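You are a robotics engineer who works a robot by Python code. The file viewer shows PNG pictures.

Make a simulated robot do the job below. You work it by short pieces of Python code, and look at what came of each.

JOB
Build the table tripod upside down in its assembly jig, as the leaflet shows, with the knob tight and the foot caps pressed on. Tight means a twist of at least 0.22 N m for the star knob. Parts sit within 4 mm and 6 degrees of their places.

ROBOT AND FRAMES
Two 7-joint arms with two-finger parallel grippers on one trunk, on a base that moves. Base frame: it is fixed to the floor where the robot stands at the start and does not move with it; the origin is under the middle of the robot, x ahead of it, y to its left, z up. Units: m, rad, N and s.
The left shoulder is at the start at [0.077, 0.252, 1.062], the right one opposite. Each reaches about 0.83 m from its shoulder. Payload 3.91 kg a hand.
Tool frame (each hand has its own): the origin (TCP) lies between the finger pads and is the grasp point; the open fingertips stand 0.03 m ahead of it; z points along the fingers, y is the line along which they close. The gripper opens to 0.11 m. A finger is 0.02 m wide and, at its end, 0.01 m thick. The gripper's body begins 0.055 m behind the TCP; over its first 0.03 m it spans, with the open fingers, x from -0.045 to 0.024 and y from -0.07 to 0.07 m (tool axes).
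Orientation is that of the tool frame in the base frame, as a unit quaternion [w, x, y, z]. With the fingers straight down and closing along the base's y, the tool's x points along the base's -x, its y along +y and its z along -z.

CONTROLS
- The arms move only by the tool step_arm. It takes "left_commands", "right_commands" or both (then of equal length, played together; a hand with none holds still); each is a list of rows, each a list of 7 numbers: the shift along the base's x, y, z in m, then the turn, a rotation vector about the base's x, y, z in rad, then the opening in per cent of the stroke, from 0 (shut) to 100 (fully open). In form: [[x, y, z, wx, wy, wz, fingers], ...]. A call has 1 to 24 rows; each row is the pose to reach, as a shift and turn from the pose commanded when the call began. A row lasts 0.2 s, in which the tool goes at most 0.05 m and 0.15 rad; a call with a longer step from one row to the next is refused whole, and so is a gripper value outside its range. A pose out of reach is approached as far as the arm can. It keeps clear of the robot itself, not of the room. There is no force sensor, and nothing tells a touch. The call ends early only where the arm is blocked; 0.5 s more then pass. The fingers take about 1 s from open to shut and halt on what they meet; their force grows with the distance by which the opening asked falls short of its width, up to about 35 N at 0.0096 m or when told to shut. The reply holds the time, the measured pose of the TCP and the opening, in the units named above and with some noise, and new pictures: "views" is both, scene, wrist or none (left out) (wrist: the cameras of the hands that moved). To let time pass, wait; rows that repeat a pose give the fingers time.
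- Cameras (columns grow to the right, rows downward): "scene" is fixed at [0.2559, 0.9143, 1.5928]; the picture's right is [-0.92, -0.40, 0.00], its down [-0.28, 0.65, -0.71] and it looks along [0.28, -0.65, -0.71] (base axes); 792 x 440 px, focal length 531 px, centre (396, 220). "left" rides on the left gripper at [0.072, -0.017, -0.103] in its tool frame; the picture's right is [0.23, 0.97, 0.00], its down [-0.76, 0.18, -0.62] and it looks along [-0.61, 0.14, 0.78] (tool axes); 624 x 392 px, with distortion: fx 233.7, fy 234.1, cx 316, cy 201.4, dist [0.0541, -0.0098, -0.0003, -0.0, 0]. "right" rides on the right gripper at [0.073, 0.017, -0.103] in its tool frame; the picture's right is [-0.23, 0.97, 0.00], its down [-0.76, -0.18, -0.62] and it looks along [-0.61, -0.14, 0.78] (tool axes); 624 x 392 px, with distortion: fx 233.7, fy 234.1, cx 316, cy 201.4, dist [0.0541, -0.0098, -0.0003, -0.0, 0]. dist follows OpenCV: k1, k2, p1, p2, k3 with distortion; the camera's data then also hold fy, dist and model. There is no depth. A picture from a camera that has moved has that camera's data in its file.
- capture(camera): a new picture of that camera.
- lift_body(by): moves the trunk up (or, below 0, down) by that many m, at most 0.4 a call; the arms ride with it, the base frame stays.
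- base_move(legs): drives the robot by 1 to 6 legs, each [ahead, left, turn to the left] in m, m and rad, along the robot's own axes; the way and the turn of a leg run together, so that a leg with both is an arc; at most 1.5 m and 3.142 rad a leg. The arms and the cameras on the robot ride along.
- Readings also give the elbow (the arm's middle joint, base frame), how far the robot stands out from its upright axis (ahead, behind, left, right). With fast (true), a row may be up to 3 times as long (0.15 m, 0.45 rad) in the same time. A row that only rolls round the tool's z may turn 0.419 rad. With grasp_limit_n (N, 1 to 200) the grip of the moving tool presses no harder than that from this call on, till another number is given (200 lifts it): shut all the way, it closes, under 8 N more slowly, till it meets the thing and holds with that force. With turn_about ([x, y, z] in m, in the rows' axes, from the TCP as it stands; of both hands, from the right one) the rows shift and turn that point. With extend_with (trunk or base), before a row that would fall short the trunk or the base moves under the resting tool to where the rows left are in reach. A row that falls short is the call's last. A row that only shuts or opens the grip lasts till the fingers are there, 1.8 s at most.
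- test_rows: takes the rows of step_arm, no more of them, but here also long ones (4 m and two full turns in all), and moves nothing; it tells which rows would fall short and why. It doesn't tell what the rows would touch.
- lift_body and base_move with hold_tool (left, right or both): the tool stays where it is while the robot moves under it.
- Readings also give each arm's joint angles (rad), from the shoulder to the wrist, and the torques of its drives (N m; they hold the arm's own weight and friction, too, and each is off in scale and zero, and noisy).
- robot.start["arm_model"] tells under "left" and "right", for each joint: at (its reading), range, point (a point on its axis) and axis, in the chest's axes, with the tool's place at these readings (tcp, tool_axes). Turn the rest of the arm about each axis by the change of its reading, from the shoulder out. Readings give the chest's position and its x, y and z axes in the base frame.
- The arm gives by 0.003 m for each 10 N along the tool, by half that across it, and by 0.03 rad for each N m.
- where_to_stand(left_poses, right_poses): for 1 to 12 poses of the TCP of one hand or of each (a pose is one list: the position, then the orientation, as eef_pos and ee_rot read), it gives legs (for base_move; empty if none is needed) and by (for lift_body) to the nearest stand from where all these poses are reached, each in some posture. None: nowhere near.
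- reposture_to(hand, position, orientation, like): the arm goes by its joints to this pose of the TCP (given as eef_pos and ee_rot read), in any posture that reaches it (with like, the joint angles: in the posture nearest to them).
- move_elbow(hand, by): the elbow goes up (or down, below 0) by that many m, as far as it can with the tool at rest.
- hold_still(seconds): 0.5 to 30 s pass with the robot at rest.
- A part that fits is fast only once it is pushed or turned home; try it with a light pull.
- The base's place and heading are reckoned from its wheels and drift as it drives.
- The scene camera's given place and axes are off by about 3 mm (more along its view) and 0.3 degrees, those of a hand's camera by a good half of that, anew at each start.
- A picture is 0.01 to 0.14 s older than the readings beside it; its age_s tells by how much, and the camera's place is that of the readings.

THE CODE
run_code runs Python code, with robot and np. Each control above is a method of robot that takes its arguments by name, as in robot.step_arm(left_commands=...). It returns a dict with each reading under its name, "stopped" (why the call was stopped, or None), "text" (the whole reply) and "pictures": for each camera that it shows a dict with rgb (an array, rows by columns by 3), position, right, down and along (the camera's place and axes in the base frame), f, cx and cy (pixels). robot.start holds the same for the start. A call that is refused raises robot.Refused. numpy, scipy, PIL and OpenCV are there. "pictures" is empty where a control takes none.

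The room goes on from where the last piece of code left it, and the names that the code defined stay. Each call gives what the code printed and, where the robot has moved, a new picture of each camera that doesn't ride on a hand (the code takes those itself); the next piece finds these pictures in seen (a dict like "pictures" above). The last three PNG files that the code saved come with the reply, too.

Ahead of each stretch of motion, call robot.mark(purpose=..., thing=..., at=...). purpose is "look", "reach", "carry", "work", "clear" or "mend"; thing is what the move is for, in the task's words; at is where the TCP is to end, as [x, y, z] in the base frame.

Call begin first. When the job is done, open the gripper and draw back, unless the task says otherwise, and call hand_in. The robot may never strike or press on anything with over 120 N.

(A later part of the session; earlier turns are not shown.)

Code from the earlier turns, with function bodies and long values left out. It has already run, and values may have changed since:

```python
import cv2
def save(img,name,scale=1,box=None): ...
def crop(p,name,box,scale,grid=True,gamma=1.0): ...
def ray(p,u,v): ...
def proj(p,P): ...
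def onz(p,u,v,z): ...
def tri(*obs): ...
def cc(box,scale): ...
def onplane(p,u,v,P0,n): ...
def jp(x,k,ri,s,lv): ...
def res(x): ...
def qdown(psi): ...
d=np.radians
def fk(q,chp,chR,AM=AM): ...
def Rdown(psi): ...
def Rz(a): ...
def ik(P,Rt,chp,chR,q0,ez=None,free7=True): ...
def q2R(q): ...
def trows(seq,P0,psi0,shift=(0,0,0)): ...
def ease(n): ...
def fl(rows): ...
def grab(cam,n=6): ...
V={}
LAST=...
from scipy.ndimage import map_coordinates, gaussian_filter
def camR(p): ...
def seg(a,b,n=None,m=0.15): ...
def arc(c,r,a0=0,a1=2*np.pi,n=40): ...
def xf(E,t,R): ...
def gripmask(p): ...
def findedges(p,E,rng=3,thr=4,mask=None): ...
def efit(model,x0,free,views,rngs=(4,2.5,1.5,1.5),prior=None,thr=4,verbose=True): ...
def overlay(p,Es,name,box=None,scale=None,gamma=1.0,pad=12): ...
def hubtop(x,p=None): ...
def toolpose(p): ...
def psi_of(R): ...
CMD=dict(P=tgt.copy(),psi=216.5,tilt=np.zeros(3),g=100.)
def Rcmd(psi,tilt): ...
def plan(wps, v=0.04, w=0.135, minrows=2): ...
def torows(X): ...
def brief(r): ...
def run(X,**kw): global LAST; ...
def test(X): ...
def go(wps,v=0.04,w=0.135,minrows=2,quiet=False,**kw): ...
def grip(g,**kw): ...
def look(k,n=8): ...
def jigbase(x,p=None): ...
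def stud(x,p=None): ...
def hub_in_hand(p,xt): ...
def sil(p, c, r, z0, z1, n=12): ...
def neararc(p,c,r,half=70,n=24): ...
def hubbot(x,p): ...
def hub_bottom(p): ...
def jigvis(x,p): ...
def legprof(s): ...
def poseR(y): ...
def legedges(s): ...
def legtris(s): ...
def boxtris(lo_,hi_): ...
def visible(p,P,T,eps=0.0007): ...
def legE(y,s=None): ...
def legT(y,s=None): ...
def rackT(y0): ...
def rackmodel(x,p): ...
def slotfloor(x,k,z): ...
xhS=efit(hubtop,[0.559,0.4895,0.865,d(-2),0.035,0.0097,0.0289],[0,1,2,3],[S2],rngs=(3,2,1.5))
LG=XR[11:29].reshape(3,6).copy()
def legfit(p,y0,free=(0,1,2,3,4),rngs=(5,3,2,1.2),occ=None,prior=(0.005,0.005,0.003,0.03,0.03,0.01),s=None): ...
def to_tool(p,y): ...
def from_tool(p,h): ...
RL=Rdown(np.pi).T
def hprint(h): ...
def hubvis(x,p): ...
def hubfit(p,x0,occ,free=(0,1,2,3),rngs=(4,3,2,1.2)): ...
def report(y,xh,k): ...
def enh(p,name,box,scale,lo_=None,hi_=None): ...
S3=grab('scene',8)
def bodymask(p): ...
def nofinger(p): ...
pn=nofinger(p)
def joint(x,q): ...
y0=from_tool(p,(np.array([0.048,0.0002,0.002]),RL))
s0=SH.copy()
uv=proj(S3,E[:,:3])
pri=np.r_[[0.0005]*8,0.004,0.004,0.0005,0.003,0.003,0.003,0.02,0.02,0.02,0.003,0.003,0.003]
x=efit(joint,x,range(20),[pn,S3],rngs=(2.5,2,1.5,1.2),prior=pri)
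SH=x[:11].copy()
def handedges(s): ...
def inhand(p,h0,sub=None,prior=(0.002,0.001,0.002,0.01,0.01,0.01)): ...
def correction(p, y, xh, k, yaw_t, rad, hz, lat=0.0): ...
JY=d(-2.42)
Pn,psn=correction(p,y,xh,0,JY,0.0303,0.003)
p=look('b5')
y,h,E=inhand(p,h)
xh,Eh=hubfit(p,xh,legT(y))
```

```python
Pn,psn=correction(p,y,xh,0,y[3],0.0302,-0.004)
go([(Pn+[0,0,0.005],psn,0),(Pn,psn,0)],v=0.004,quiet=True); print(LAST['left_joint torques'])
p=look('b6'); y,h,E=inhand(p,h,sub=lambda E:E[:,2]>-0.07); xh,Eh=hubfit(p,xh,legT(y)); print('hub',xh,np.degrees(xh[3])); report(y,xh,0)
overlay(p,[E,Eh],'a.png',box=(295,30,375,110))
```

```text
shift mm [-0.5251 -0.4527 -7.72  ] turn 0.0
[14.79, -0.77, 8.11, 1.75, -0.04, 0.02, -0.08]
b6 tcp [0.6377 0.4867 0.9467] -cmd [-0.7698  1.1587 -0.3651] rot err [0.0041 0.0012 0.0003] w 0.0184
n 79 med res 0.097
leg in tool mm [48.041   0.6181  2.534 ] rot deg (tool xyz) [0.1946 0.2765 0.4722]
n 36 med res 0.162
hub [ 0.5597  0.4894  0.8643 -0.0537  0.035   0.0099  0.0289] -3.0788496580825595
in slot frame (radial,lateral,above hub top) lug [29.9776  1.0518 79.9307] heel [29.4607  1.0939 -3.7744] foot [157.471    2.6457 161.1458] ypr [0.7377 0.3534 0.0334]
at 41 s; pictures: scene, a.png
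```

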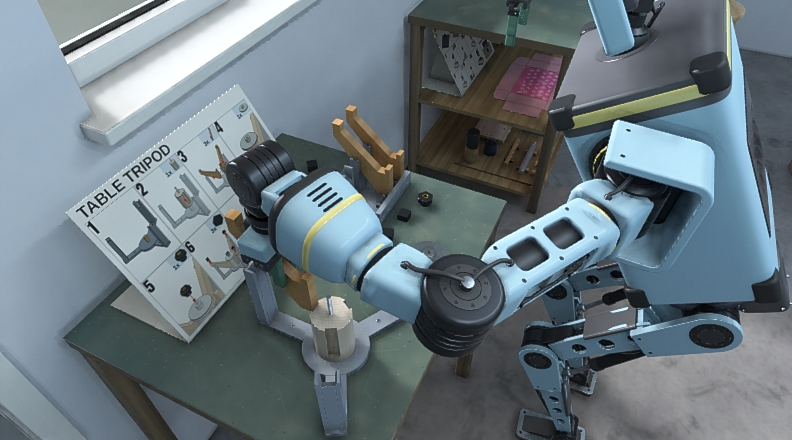

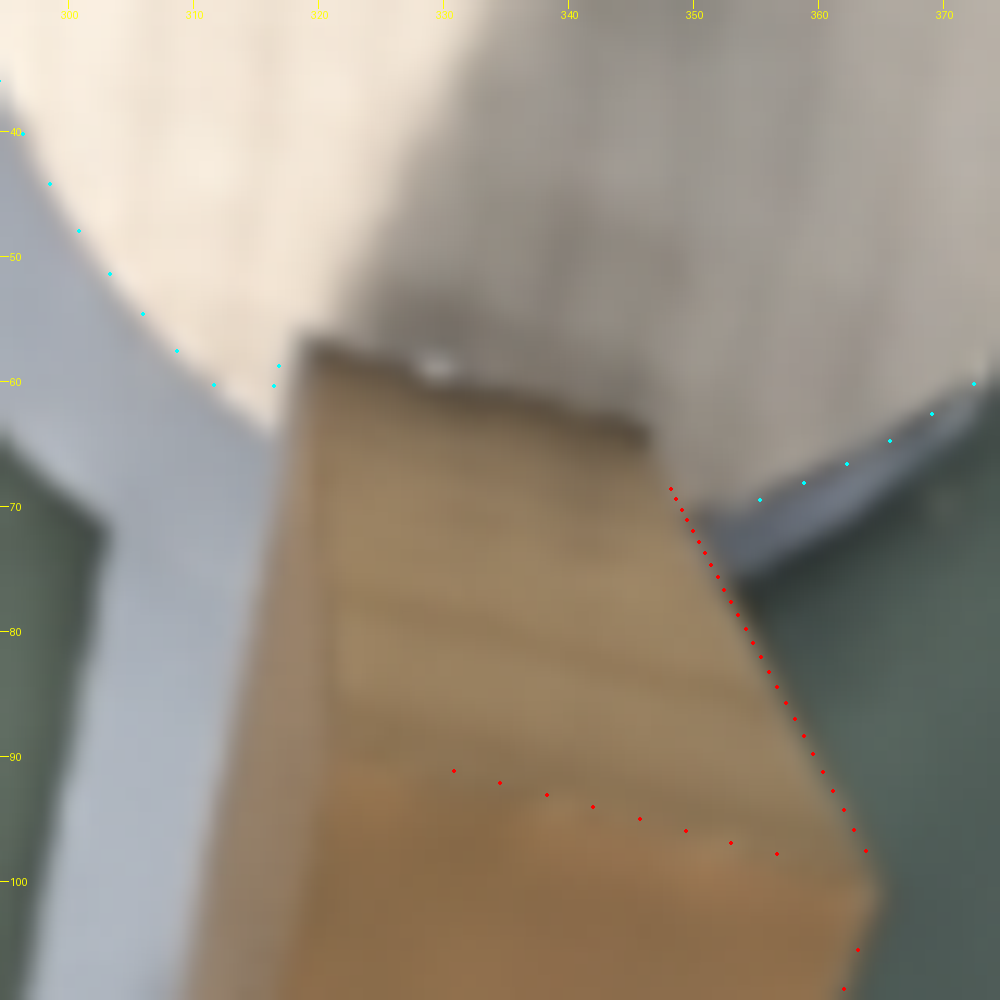

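```python
P=CMD['P'].copy()
go([(P+[0.0002,-0.0002,-0.04],None,0)],v=0.011,quiet=True); print(LAST['left_joint torques'])
def check(k,slot):
    global p,y,h,xh
    p=look(k); lugh=(from_tool(p,h)[2]-0.8647)
    y,h,E=inhand(p,h,sub=lambda E:E[:,2]>-max(lugh-0.008,0.001) if lugh>0.03 else (E[:,2]>-0.001)|((E[:,1]>0)&(E[:,0]>0.012))|(abs(E[:,0]-SH[2])<1e-4),prior=(0.002,0.0005,0.001,0.005,0.01,0.003))
    xh[3]=JY; xh,Eh=hubfit(p,xh,legT(y),free=(0,1,2)); print('hub',xh[:3]); report(y,xh,slot)
    overlay(p,[E,Eh],'a.png',box=(240,0,440,200))
check('b7',0)
if abs(p['tcp'][2]-CMD['P'][2])<0.0015:
    dz=(xh[2]+0.0065)-y[2]; print(dz)
    go([(CMD['P']+[0,0,dz+0.008],None,0),(CMD['P']+[0,0,dz],None,0)],v=0.007,quiet=True); print(LAST['left_joint torques'])
    check('b8',0)
```

```text
[14.63, -0.03, 8.5, 1.06, -0.01, 0.03, -0.19]
b7 tcp [0.6376 0.4848 0.9067] -cmd [-1.0787 -0.5197 -0.3572] rot err [ 0.0032 -0.0005 -0.0009] w 0.0184
n 59 med res 0.097
leg in tool mm [47.8902  0.6775  2.9075] rot deg (tool xyz) [0.0656 0.3211 0.4003]
n 42 med res 0.206
hub [0.5594 0.4884 0.8647]
in slot frame (radial,lateral,above hub top) lug [30.356   0.0176 39.1002] heel [ 29.9169   0.1883 -44.6052] foot [157.7842   0.0259 120.4331] ypr [0.0792 0.3004 0.1173]
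-0.03260022954406572
[13.84, 0.04, 7.88, 1.14, 0.04, 0.08, -0.1]
b8 tcp [0.6377 0.4846 0.876 ] -cmd [-0.9119 -0.7293  1.5559] rot err [ 0.0011 -0.0052  0.0005] w 0.0184
n 50 med res 0.113
leg in tool mm [48.0018  0.6392  2.6211] rot deg (tool xyz) [0.0231 0.3287 0.4298]
n 41 med res 0.118
hub [0.5592 0.4881 0.8653]
in slot frame (radial,lateral,above hub top) lug [30.6605 -0.0681  7.8035] heel [ 30.6143   0.0069 -75.9031] foot [157.7055   0.152   89.7336] ypr [0.1324 0.0315 0.0514]
at 44 s; pictures: scene, a.png
```

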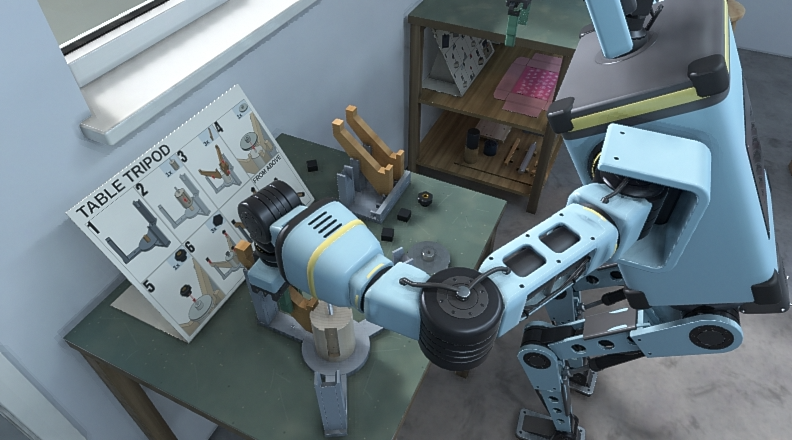

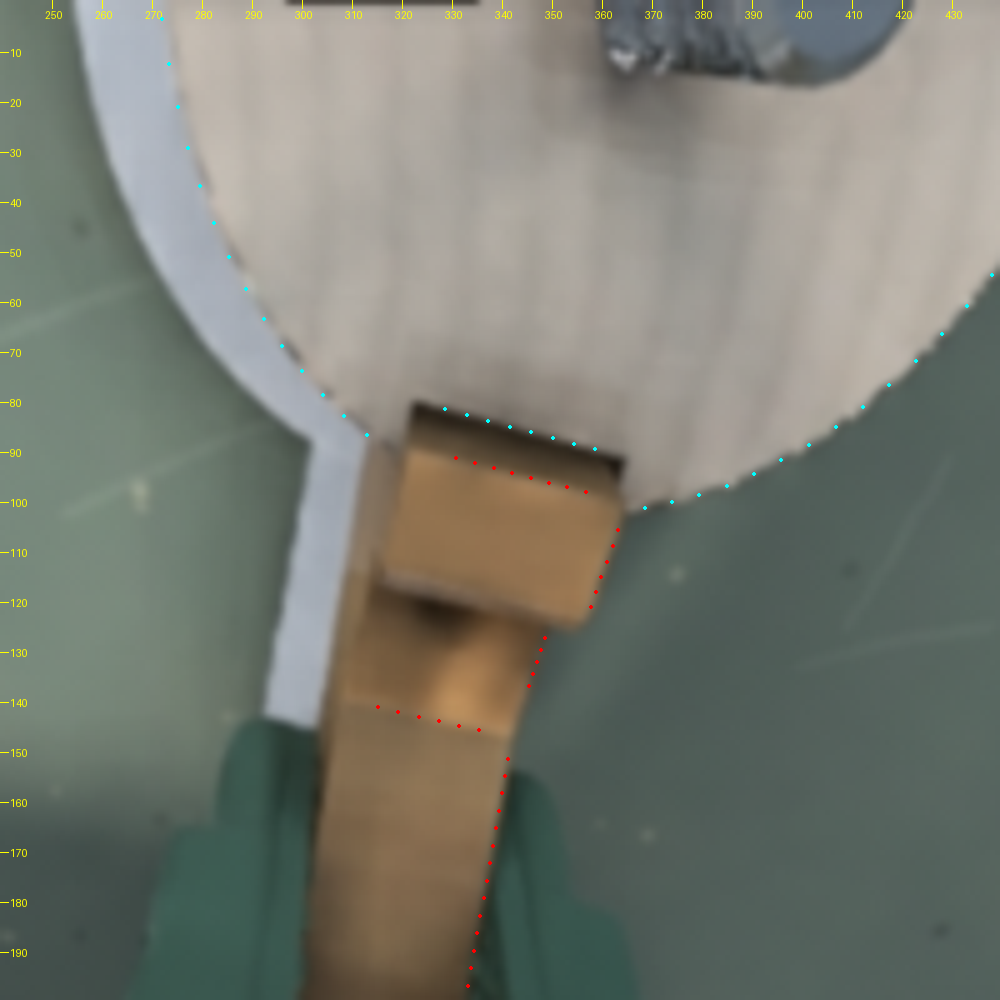

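```python
go([(CMD['P']+[-0.0017,0.0001,-0.0008],None,0)],v=0.004,quiet=True); print(LAST['left_joint torques'])
check('b9',0)
robot.mark(purpose='clear',thing='first leg',at=[0.63,0.47,0.98])
grip(36)
p=look('b10'); y,h2,E=inhand(p,h,sub=lambda E:(E[:,2]>-0.001)|((E[:,1]>0)&(E[:,0]>0.012))|(abs(E[:,0]-SH[2])<1e-4),prior=(0.003,0.002,0.003,0.01,0.02,0.003))
xh,Eh=hubfit(p,xh,legT(y),free=(0,1,2)); report(y,xh,0); overlay(p,[E,Eh],'b.png',box=(240,0,440,200))
```

```text
[13.9, 0.4, 8.09, 1.51, 0.08, 0.19, -0.15]
b9 tcp [0.6362 0.4837 0.8744] -cmd [-0.7704 -1.7618  0.7242] rot err [ 0.0017 -0.0047  0.0006] w 0.0184
n 51 med res 0.104
leg in tool mm [48.0044  0.6012  2.4801] rot deg (tool xyz) [0.0061 0.4089 0.4083]
n 33 med res 0.139
hub [0.5587 0.4879 0.8638]
in slot frame (radial,lateral,above hub top) lug [29.552  -0.8093  7.8676] heel [ 29.339   -0.6596 -75.8387] foot [156.7597  -0.6091  89.5447] ypr [0.1565 0.1455 0.1028]
width 0.0391
b10 tcp [0.6361 0.4837 0.8742] -cmd [-0.8363 -1.6876  0.5446] rot err [ 0.0017 -0.005   0.0003] w 0.0391
n 53 med res 0.063
leg in tool mm [48.0599  0.5548  2.2298] rot deg (tool xyz) [0.1732 0.6516 0.3596]
n 32 med res 0.167
in slot frame (radial,lateral,above hub top) lug [29.2627 -0.8757  8.0945] heel [ 28.7218  -0.9779 -75.6104] foot [156.7892  -0.3538  89.2716] ypr [ 0.1903  0.3705 -0.0687]
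at 45 s; pictures: scene, a.png, b.png
```

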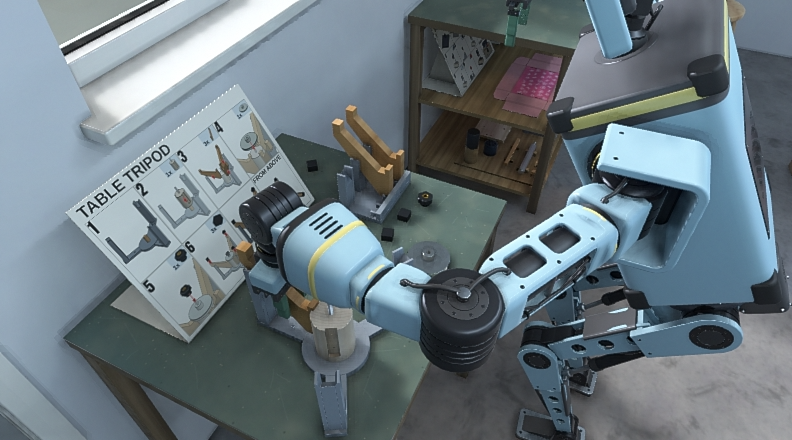

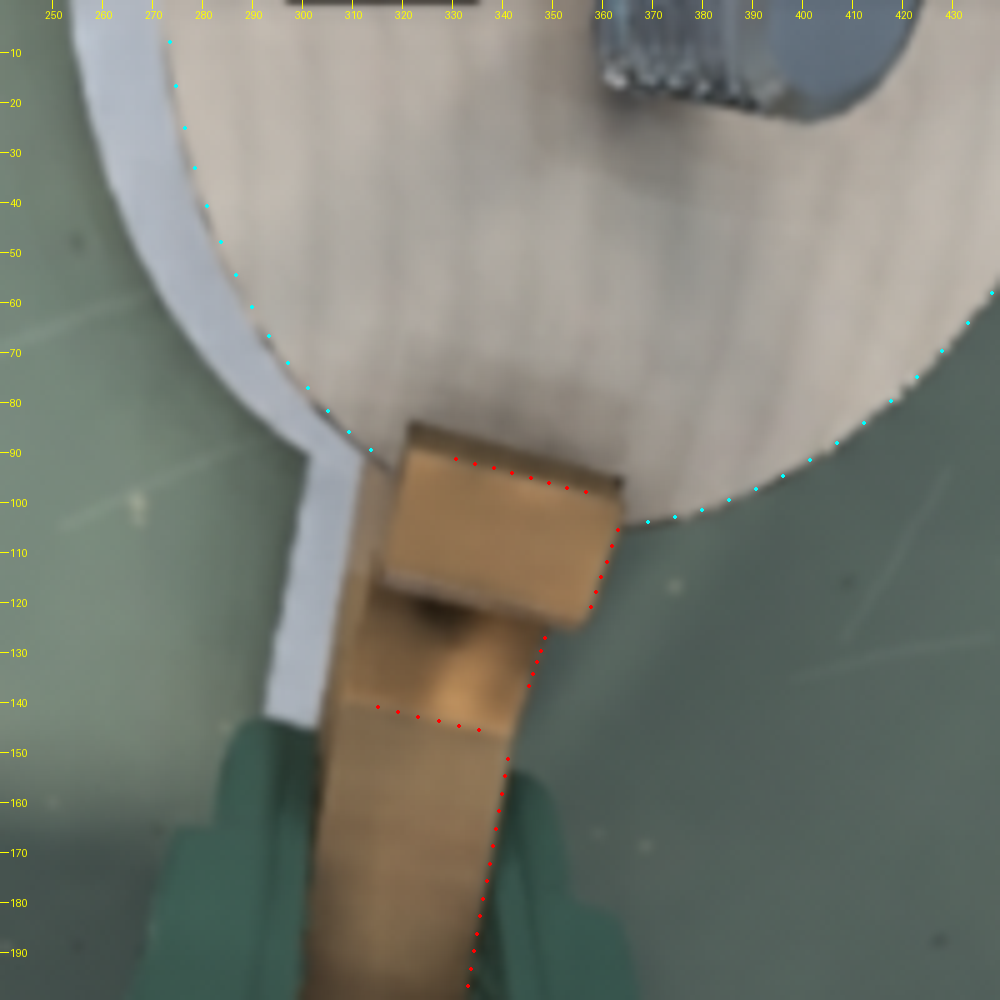

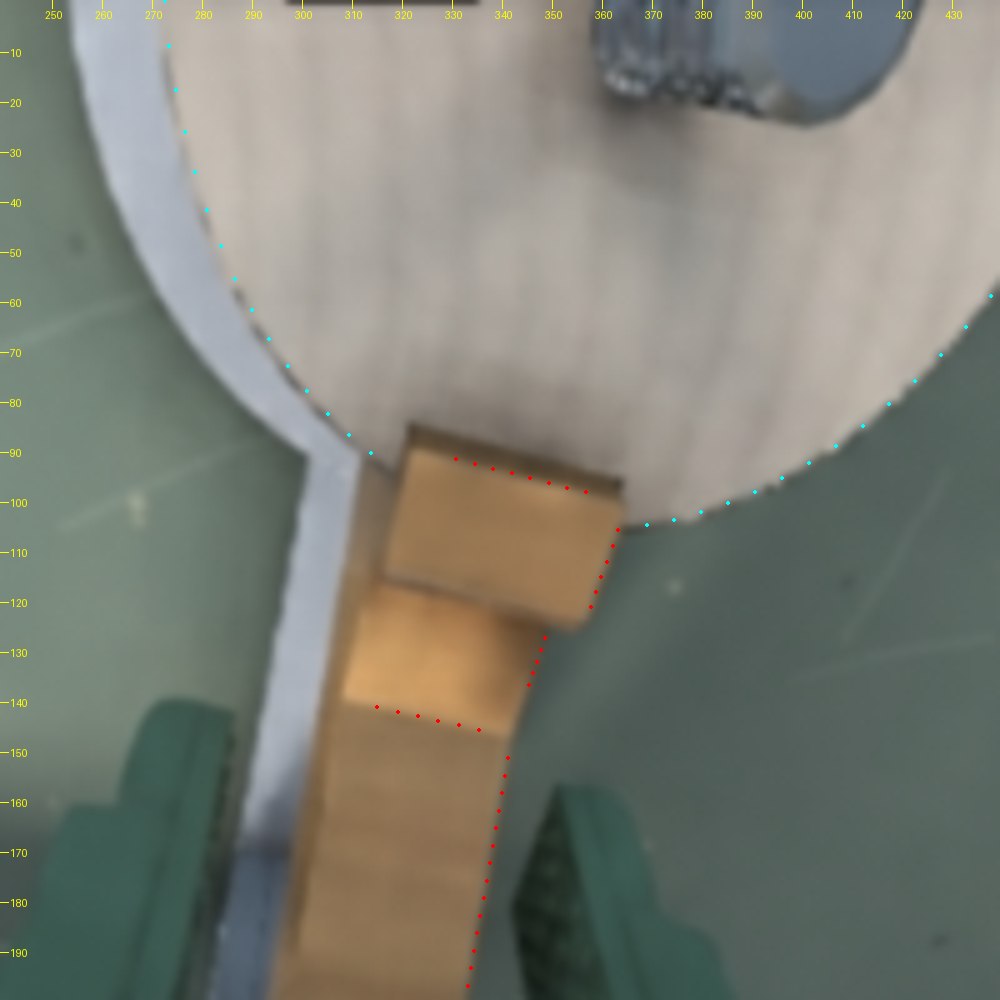

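```python
robot.mark(purpose='reach',thing='second leg',at=[0.6735,0.0935,0.857])
go([([0.636,0.485,0.935],178,36),([0.64,0.42,0.965],178,36),([0.668,0.15,0.96],177.4,35),([0.6735,0.0945,0.935],177.4,35)],quiet=True)
p=look('c0'); y2,E=legfit(p,LG[1],occ=np.vstack([rackT(LG[0]),legT(LG[2])])); print(y2); h2=to_tool(p,y2); hprint(h2)
y3,E3=legfit(p,LG[2],occ=np.vstack([rackT(LG[0]),legT(LG[1])])); print(y3)
overlay(p,[E,E3],'a.png',box=(150,0,440,260))
S=grab('scene',8); xhS=efit(hubtop,xhS,[0,1,2,3],[S],rngs=(2,1.5,1.2)); print(xhS,np.degrees(xhS[3]))
yS,E=legfit(S,[0.588,0.489,0.8725,d(-1.8),0,0],rngs=(2,1.5,1.2,1)); report(yS,xhS,0)
overlay(S,[E,hubtop(xhS)],'b.png')
```

```text
c0 tcp [0.6737 0.0943 0.9364] -cmd [ 0.2002 -0.2251  1.4448] rot err [0.004  0.0043 0.0031] w 0.0391
n 160 med res 0.16
[ 0.6247  0.0956  0.8586 -0.0465 -0.0105  0.0001]
leg in tool mm [48.6862 -1.0598 78.0173] rot deg (tool xyz) [ 0.2138 -0.8609  0.2365]
n 147 med res 0.179
[ 0.6229  0.0371  0.854  -0.0463  0.0033  0.006 ]
n 93 med res 0.12
[ 0.5586  0.4902  0.865  -0.0352  0.035   0.0097  0.0289] -2.0163234868062876
n 212 med res 0.089
in slot frame (radial,lateral,above hub top) lug [28.9259 -0.6707  6.6277] heel [ 27.9749  -0.6573 -77.0736] foot [156.8366  -2.4721  87.1795] ypr [-0.8068  0.651   0.    ]
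at 48 s; pictures: scene, a.png, b.png
```

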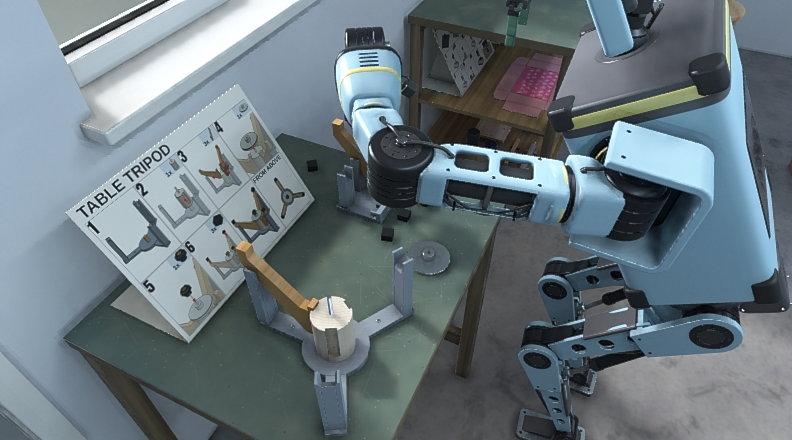

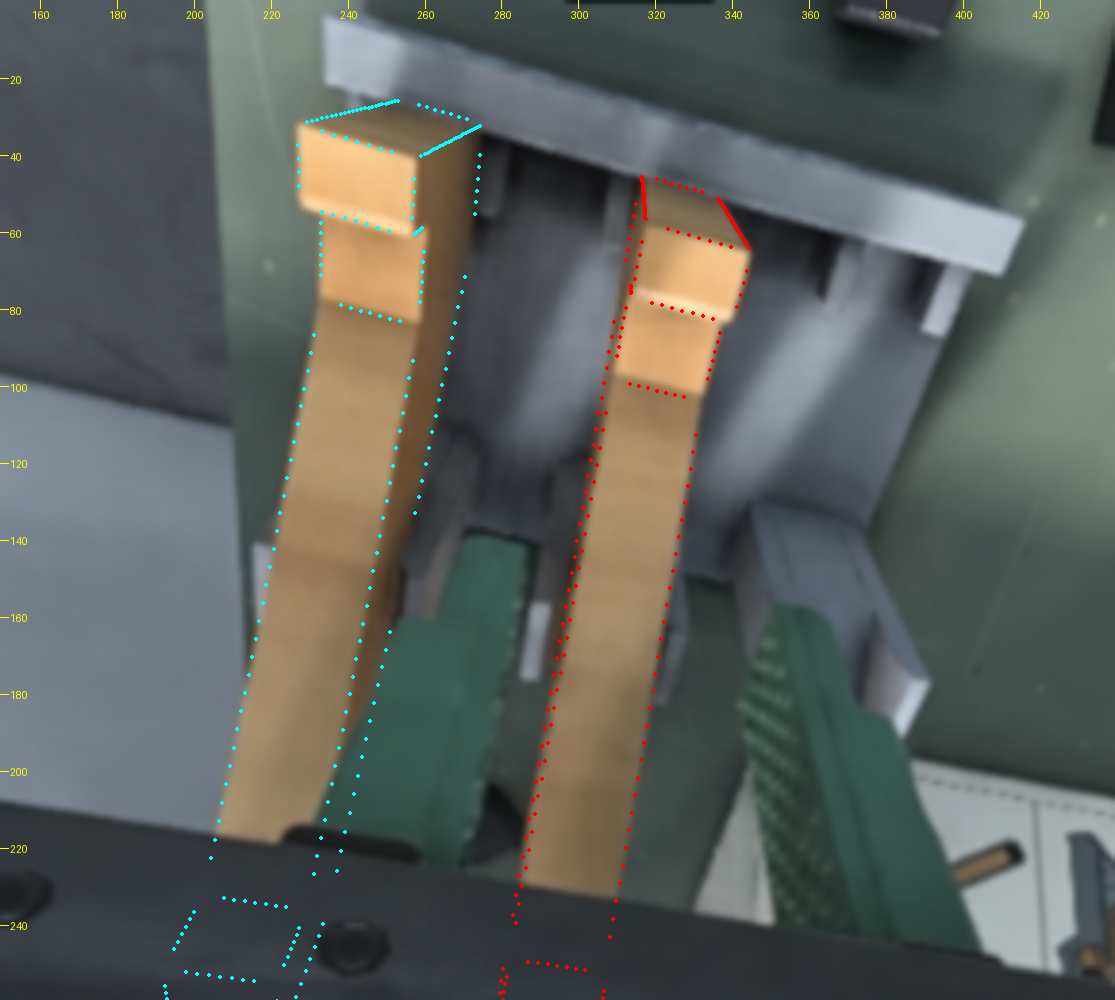

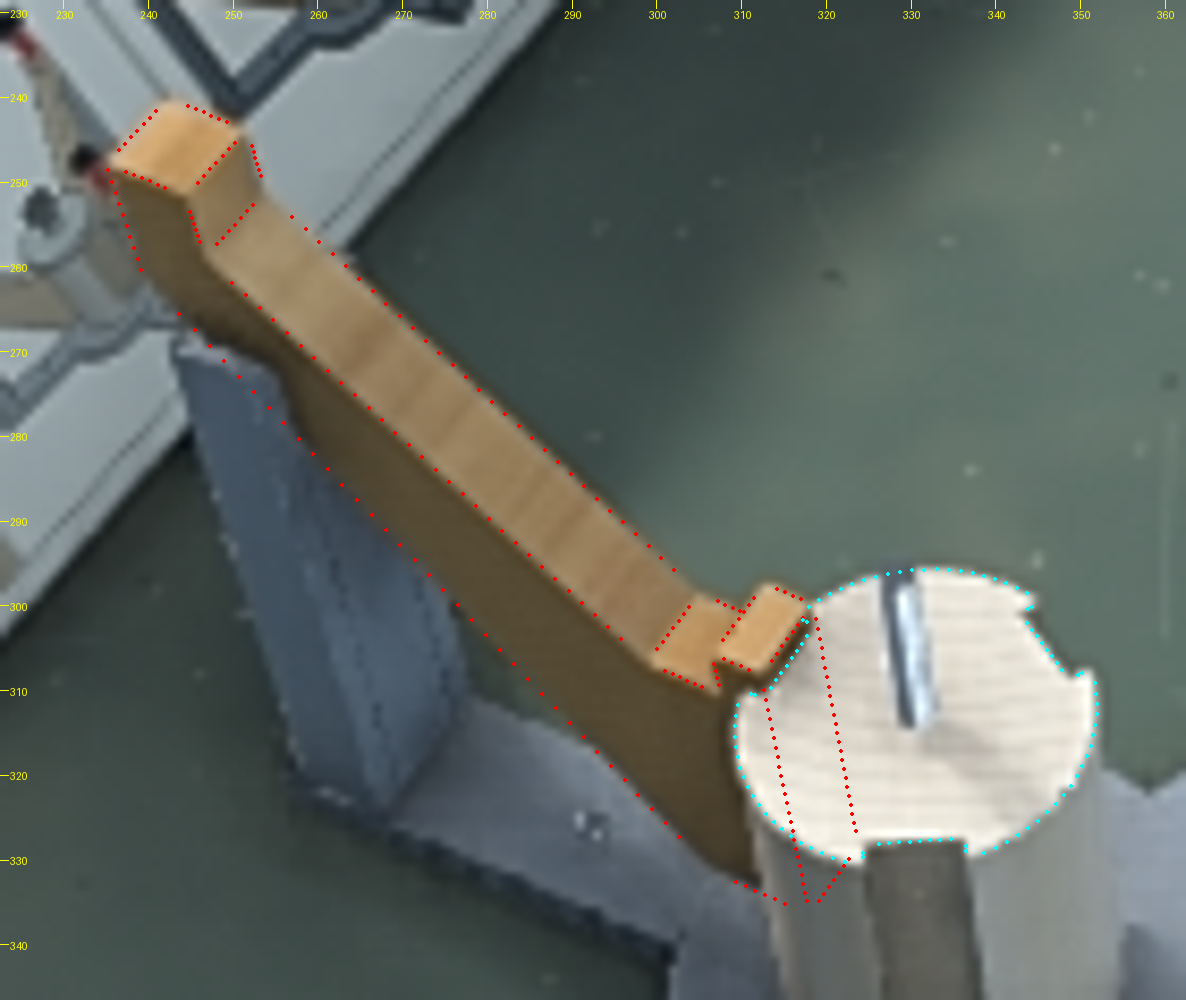

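```python
from scipy.spatial import cKDTree
def cloud(T,st=0.003):
    P=[]
    for a,b,c in T:
        n=int(max(np.linalg.norm(b-a),np.linalg.norm(c-a))/st)+2; u,v=np.meshgrid(np.linspace(0,1,n),np.linspace(0,1,n)); m=u+v<=1.0001
        P.append(a+np.outer(u[m],b-a)+np.outer(v[m],c-a))
    P=np.vstack(P); return P[np.unique(np.round(P/st*1.3).astype(int),axis=0,return_index=True)[1]]
JC=np.array([0.5597,0.4885,0])
def cyl(c,r,z0,z1):
    a=np.linspace(0,2*np.pi,int(2*np.pi*r/0.003)+4); P=[np.c_[c[0]+r*np.cos(a),c[1]+r*np.sin(a),z+0*a] for z in np.arange(z0,z1+1e-4,0.003)]
    P+=[np.c_[c[0]+q*np.cos(a),c[1]+q*np.sin(a),z1+0*a] for q in np.arange(0,r,0.003)]; return np.vstack(P)
def legseat(k): a=JY+k*2*np.pi/3; return np.r_[JC[:2]+0.029*np.array([np.cos(a),np.sin(a)]),0.8722,a,0,0]
OB={'hub':cyl(JC,0.035,0.77,0.865),'stud':cyl(JC,0.004,0.865,0.91),'rack':cloud(rackT(LG[0])),'rleg3':cloud(legT(LG[2])),'leg0':cloud(legT(legseat(0)))}
for k in range(3): OB['post%d'%k]=cloud(boxtris([0.133,-0.018,0.77],[0.154,0.018,0.919]))@Rz(JY+k*2*np.pi/3).T+JC
OB['leaflet']=cloud(np.array([[[0.808,0.59,0.757],[0.79,0.163,0.757],[0.9,0.16,1.03]],[[0.808,0.59,0.757],[0.9,0.16,1.03],[0.92,0.585,1.03]]]),0.006)
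def handcloud(w):
    T=[boxtris([-0.045,-0.07,-0.085],[0.024,0.07,-0.055]),boxtris([-0.06,-0.06,-0.17],[0.035,0.06,-0.085]),boxtris([0.045,-0.045,-0.14],[0.1,0.01,-0.088])]
    for s in (1,-1):
        T+=[boxtris([-0.01,min(s*w/2,s*(w/2+0.01)),0.005],[0.01,max(s*w/2,s*(w/2+0.01)),0.03]),boxtris([-0.011,min(s*w/2,s*(w/2+0.019)),-0.055],[0.011,max(s*w/2,s*(w/2+0.019)),0.005])]
    return cloud(np.vstack(T),0.004)
def clearance(X,held=None,w=None,skip=()):
    out={}; trees={k:cKDTree(v) for k,v in OB.items() if k not in skip}
    for i,k in enumerate(X):
        R_=Rcmd(k[3],k[5:]); parts={'hand':handcloud(w if w is not None else k[4]*0.0011)} if i==0 or w is None else {'hand':parts['hand']}
        if held is not None: parts['held']=held
        for nm,C_ in parts.items():
            W_=C_@R_.T+k[:3]
            for o,t in trees.items():
                dd=t.query(W_,distance_upper_bound=0.03)[0].min()
                if dd<0.03: out.setdefault((nm,o),[]).append((i,round(dd*1000)))
    print(len(X),'rows'); 
    for k,v in out.items(): print('  ',k,v)
go([([0.6733,0.0931,0.857],177.3,35)],v=0.022,quiet=True)
grip(0)
p=look('c1'); y,h,E=inhand(p,h,sub=lambda E:E[:,2]>-0.06,prior=(0.003,0.0005,0.003,0.005,0.02,0.003))
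held=cloud(legtris(SH))@h[1].T+h[0]
W=[([0.674,0.094,0.91],177.3,0),([0.655,0.19,0.975],192,0),([0.585,0.38,1.012],262,0),([0.528,0.548,1.012],297.6,0),([0.5232,0.558,0.968],298.0,0)]
X=plan(W); print(test(X)); clearance(X,held,0.0185)
```

```text
width 0.0183
c1 tcp [0.6732 0.094  0.8571] -cmd [-0.117   0.9157  0.0942] rot err [0.0031 0.0035 0.0053] w 0.0183
n 77 med res 0.086
leg in tool mm [48.3847  0.8424  3.8419] rot deg (tool xyz) [0.3726 0.5965 0.4082]
every row is in reach
21 rows
   ('hand', 'rack') [(0, 13)]
   ('hand', 'rleg3') [(0, 21)]
   ('held', 'rack') [(0, 1), (1, 18)]
   ('held', 'stud') [(17, 15), (18, 15), (19, 23), (20, 25)]
   ('held', 'hub') [(20, 15)]
at 51 s; pictures: scene
```

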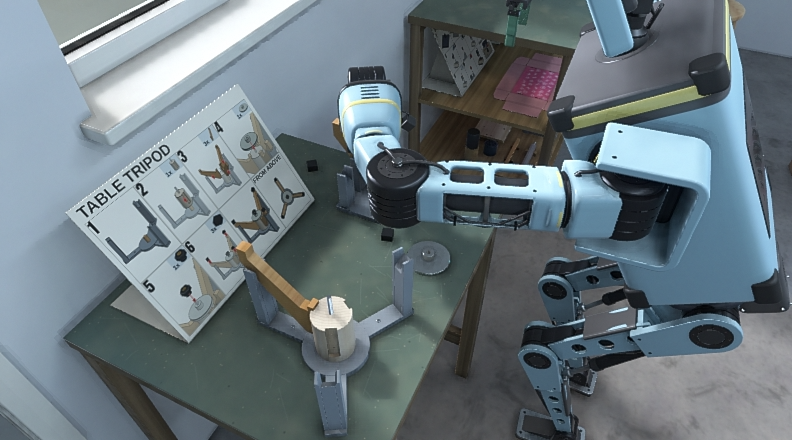

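```python
robot.mark(purpose='carry',thing='second leg into the hub slot and its post',at=[0.5235,0.5575,0.875])
W[-1]=([0.5232,0.558,0.961],298.0,0)
go(W)
def hover(k,slot,placed):
    global p,y,h,xh
    p=look(k); y,h,E=inhand(p,h)
    xh,Eh=hubfit(p,xh,np.vstack([legT(y)]+[legT(legseat(j)) for j in placed]),rngs=(5,3,2,1.2)); print('hub',xh[:3],np.degrees(xh[3])); report(y,xh,slot)
    overlay(p,[E,Eh],'a.png',box=(260,0,420,130)); crop(p,'b.png',(100,0,560,260),2.6)
xh=np.array([0.5597,0.4885,0.865,JY,0.035,0.0099,0.0289])
hover('c2',1,[0])
```

```text
time_s: 55.2
   left_eef_pos: [0.5222, 0.556, 0.9641]
   left_ee_rot: [-0.001, 0.857, -0.515, 0.0]
   left_gripper_width: 0.0183
   left_joint angles: [2.276, 1.52, -1.442, 1.698, -1.529, 1.836, -0.897]
   left_joint torques: [9.57, -1.73, 8.59, 0.95, 0.04, 0.17, -0.2]
   left_elbow: [0.2271, 0.5848, 1.071]
   left joints allow a turn about the tool's z of: [2.094, -3.84]
   chest position: [0.1609, -0.0008, 1.0709]
c2 tcp [0.5233 0.5558 0.9635] -cmd [ 0.1049 -2.228   2.459 ] rot err [ 0.0003 -0.0012  0.0022] w 0.0183
n 113 med res 0.213
leg in tool mm [48.4966  0.8967  4.3341] rot deg (tool xyz) [0.4965 0.6921 0.4219]
n 36 med res 0.218
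hub [0.5597 0.4876 0.8651] -3.2581814830859144
in slot frame (radial,lateral,above hub top) lug [28.7573  1.5326 93.994 ] heel [27.7401  0.682  10.2978] foot [156.7263   4.4894 174.4191] ypr [ 0.9581  0.7059 -0.5705]
at 55 s; pictures: scene, a.png, b.png
```

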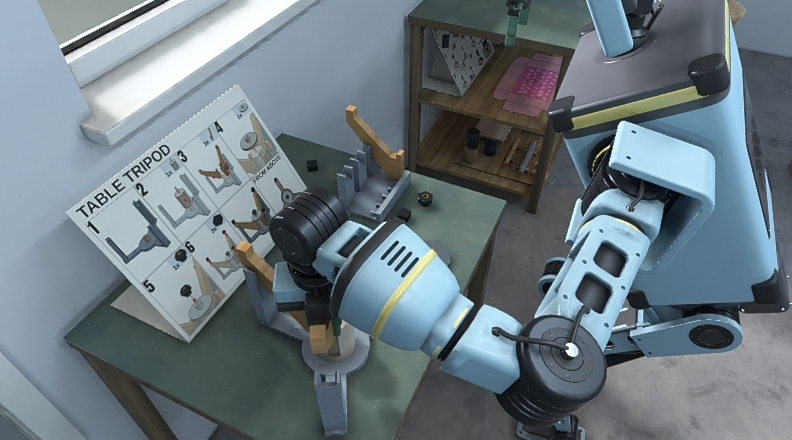

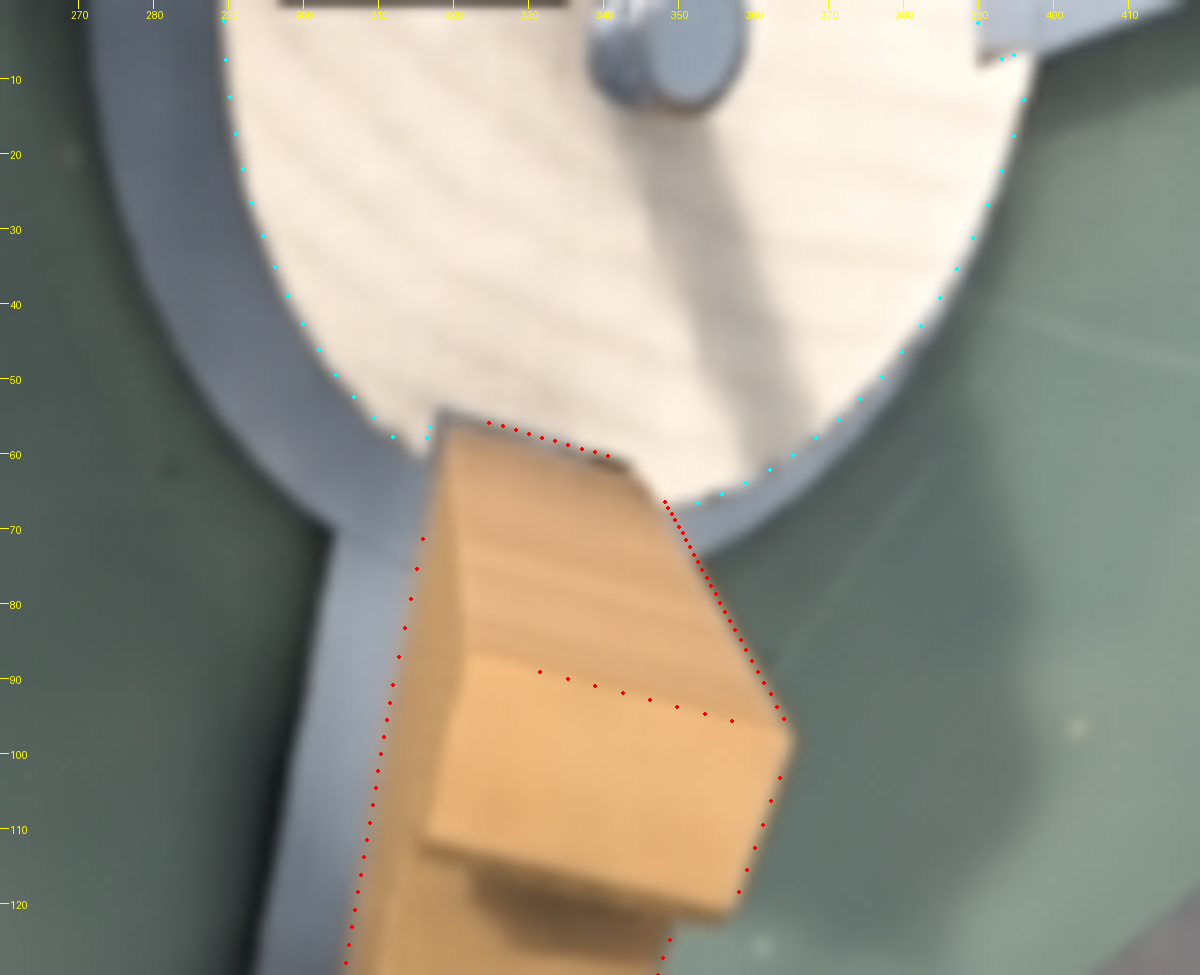

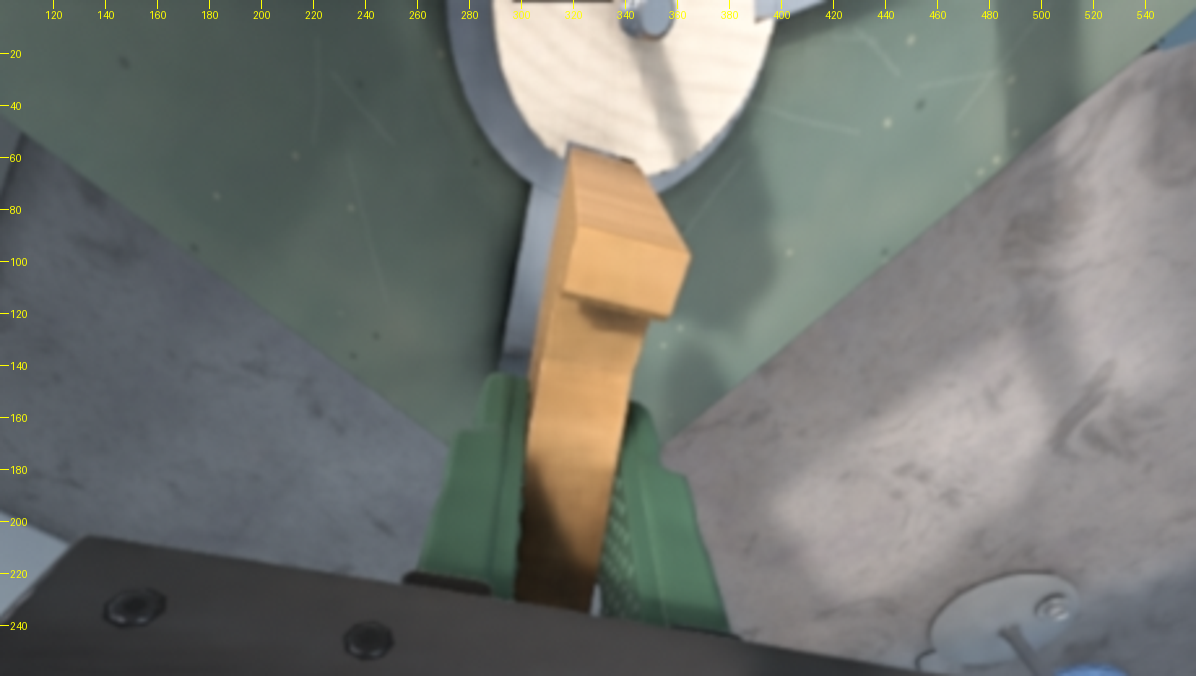

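```python
a=JY+2*np.pi/3
go([(CMD['P']+Rz(a)@np.array([0.0024,-0.0006,-0.0075]),None,0)],v=0.006,quiet=True)
hover('c3',1,[0])
```

```text
c3 tcp [0.5243 0.5604 0.9537] -cmd [ 1.6631 -0.0293  0.2307] rot err [ 0.0003 -0.0017 -0.0001] w 0.0183
n 114 med res 0.109
leg in tool mm [48.3694  1.2173  5.2592] rot deg (tool xyz) [0.5398 0.1335 0.7212]
n 43 med res 0.128
hub [0.5605 0.489  0.8644] -2.554717279956318
in slot frame (radial,lateral,above hub top) lug [31.6287  0.0071 84.0486] heel [31.389  -0.9222  0.3474] foot [158.8624   0.5354 165.6838] ypr [-0.1724  0.1621 -0.6366]
at 56 s; pictures: scene, a.png, b.png
```

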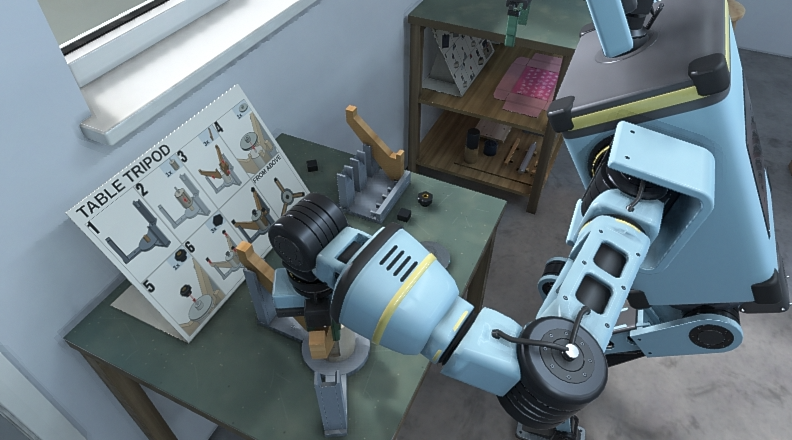

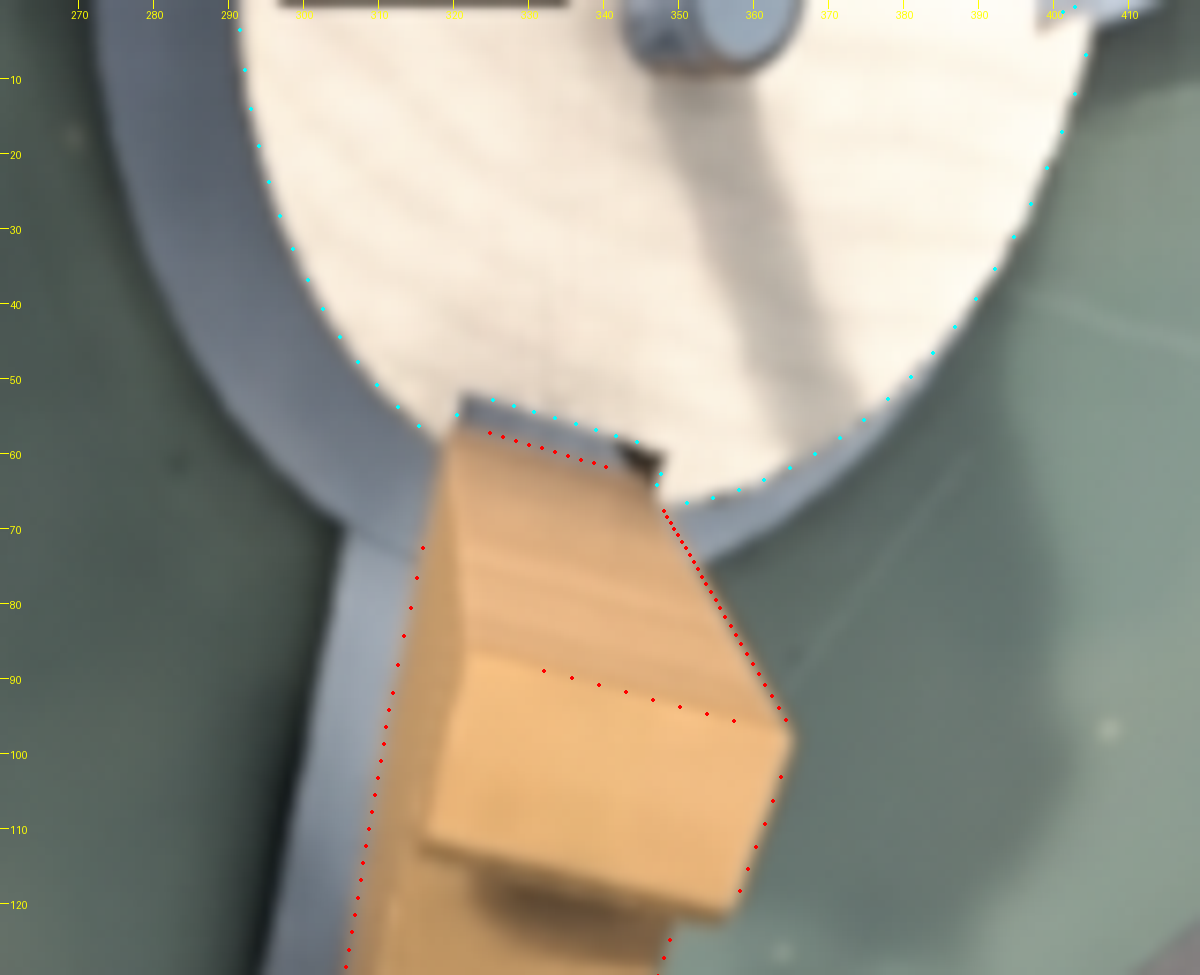

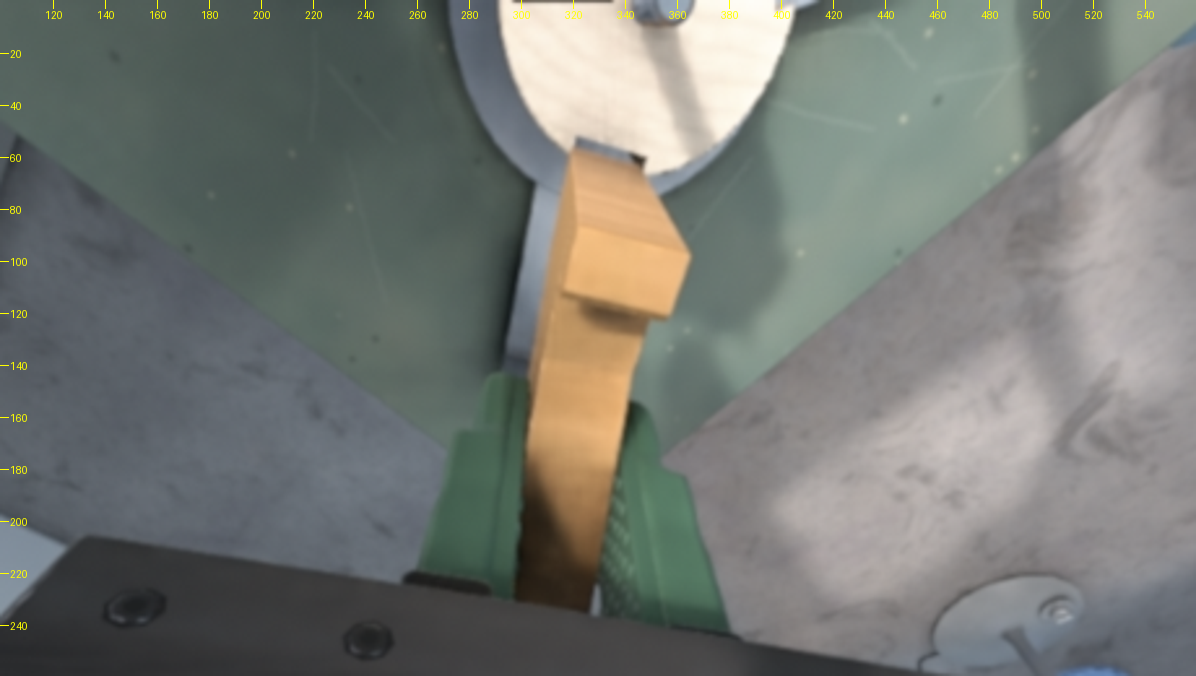

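```python
go([(CMD['P']+Rz(a)@np.array([-0.0008,0.0008,0]),None,0)],v=0.006,quiet=True)
hover('c4',1,[0])
```

```text
c4 tcp [0.5246 0.5601 0.9537] -cmd [2.2755 0.7511 0.1968] rot err [ 0.0002 -0.0023 -0.0003] w 0.0183
n 112 med res 0.097
leg in tool mm [48.3989  1.1994  5.1488] rot deg (tool xyz) [0.5229 0.0952 0.724 ]
n 43 med res 0.14
hub [0.5606 0.4892 0.8645] -2.6453332953361324
in slot frame (radial,lateral,above hub top) lug [31.118   0.0605 84.0818] heel [30.905  -0.8824  0.3807] foot [158.3261   0.7638 165.7556] ypr [-0.0994  0.1447 -0.6457]
at 57 s; pictures: scene, a.png, b.png
```

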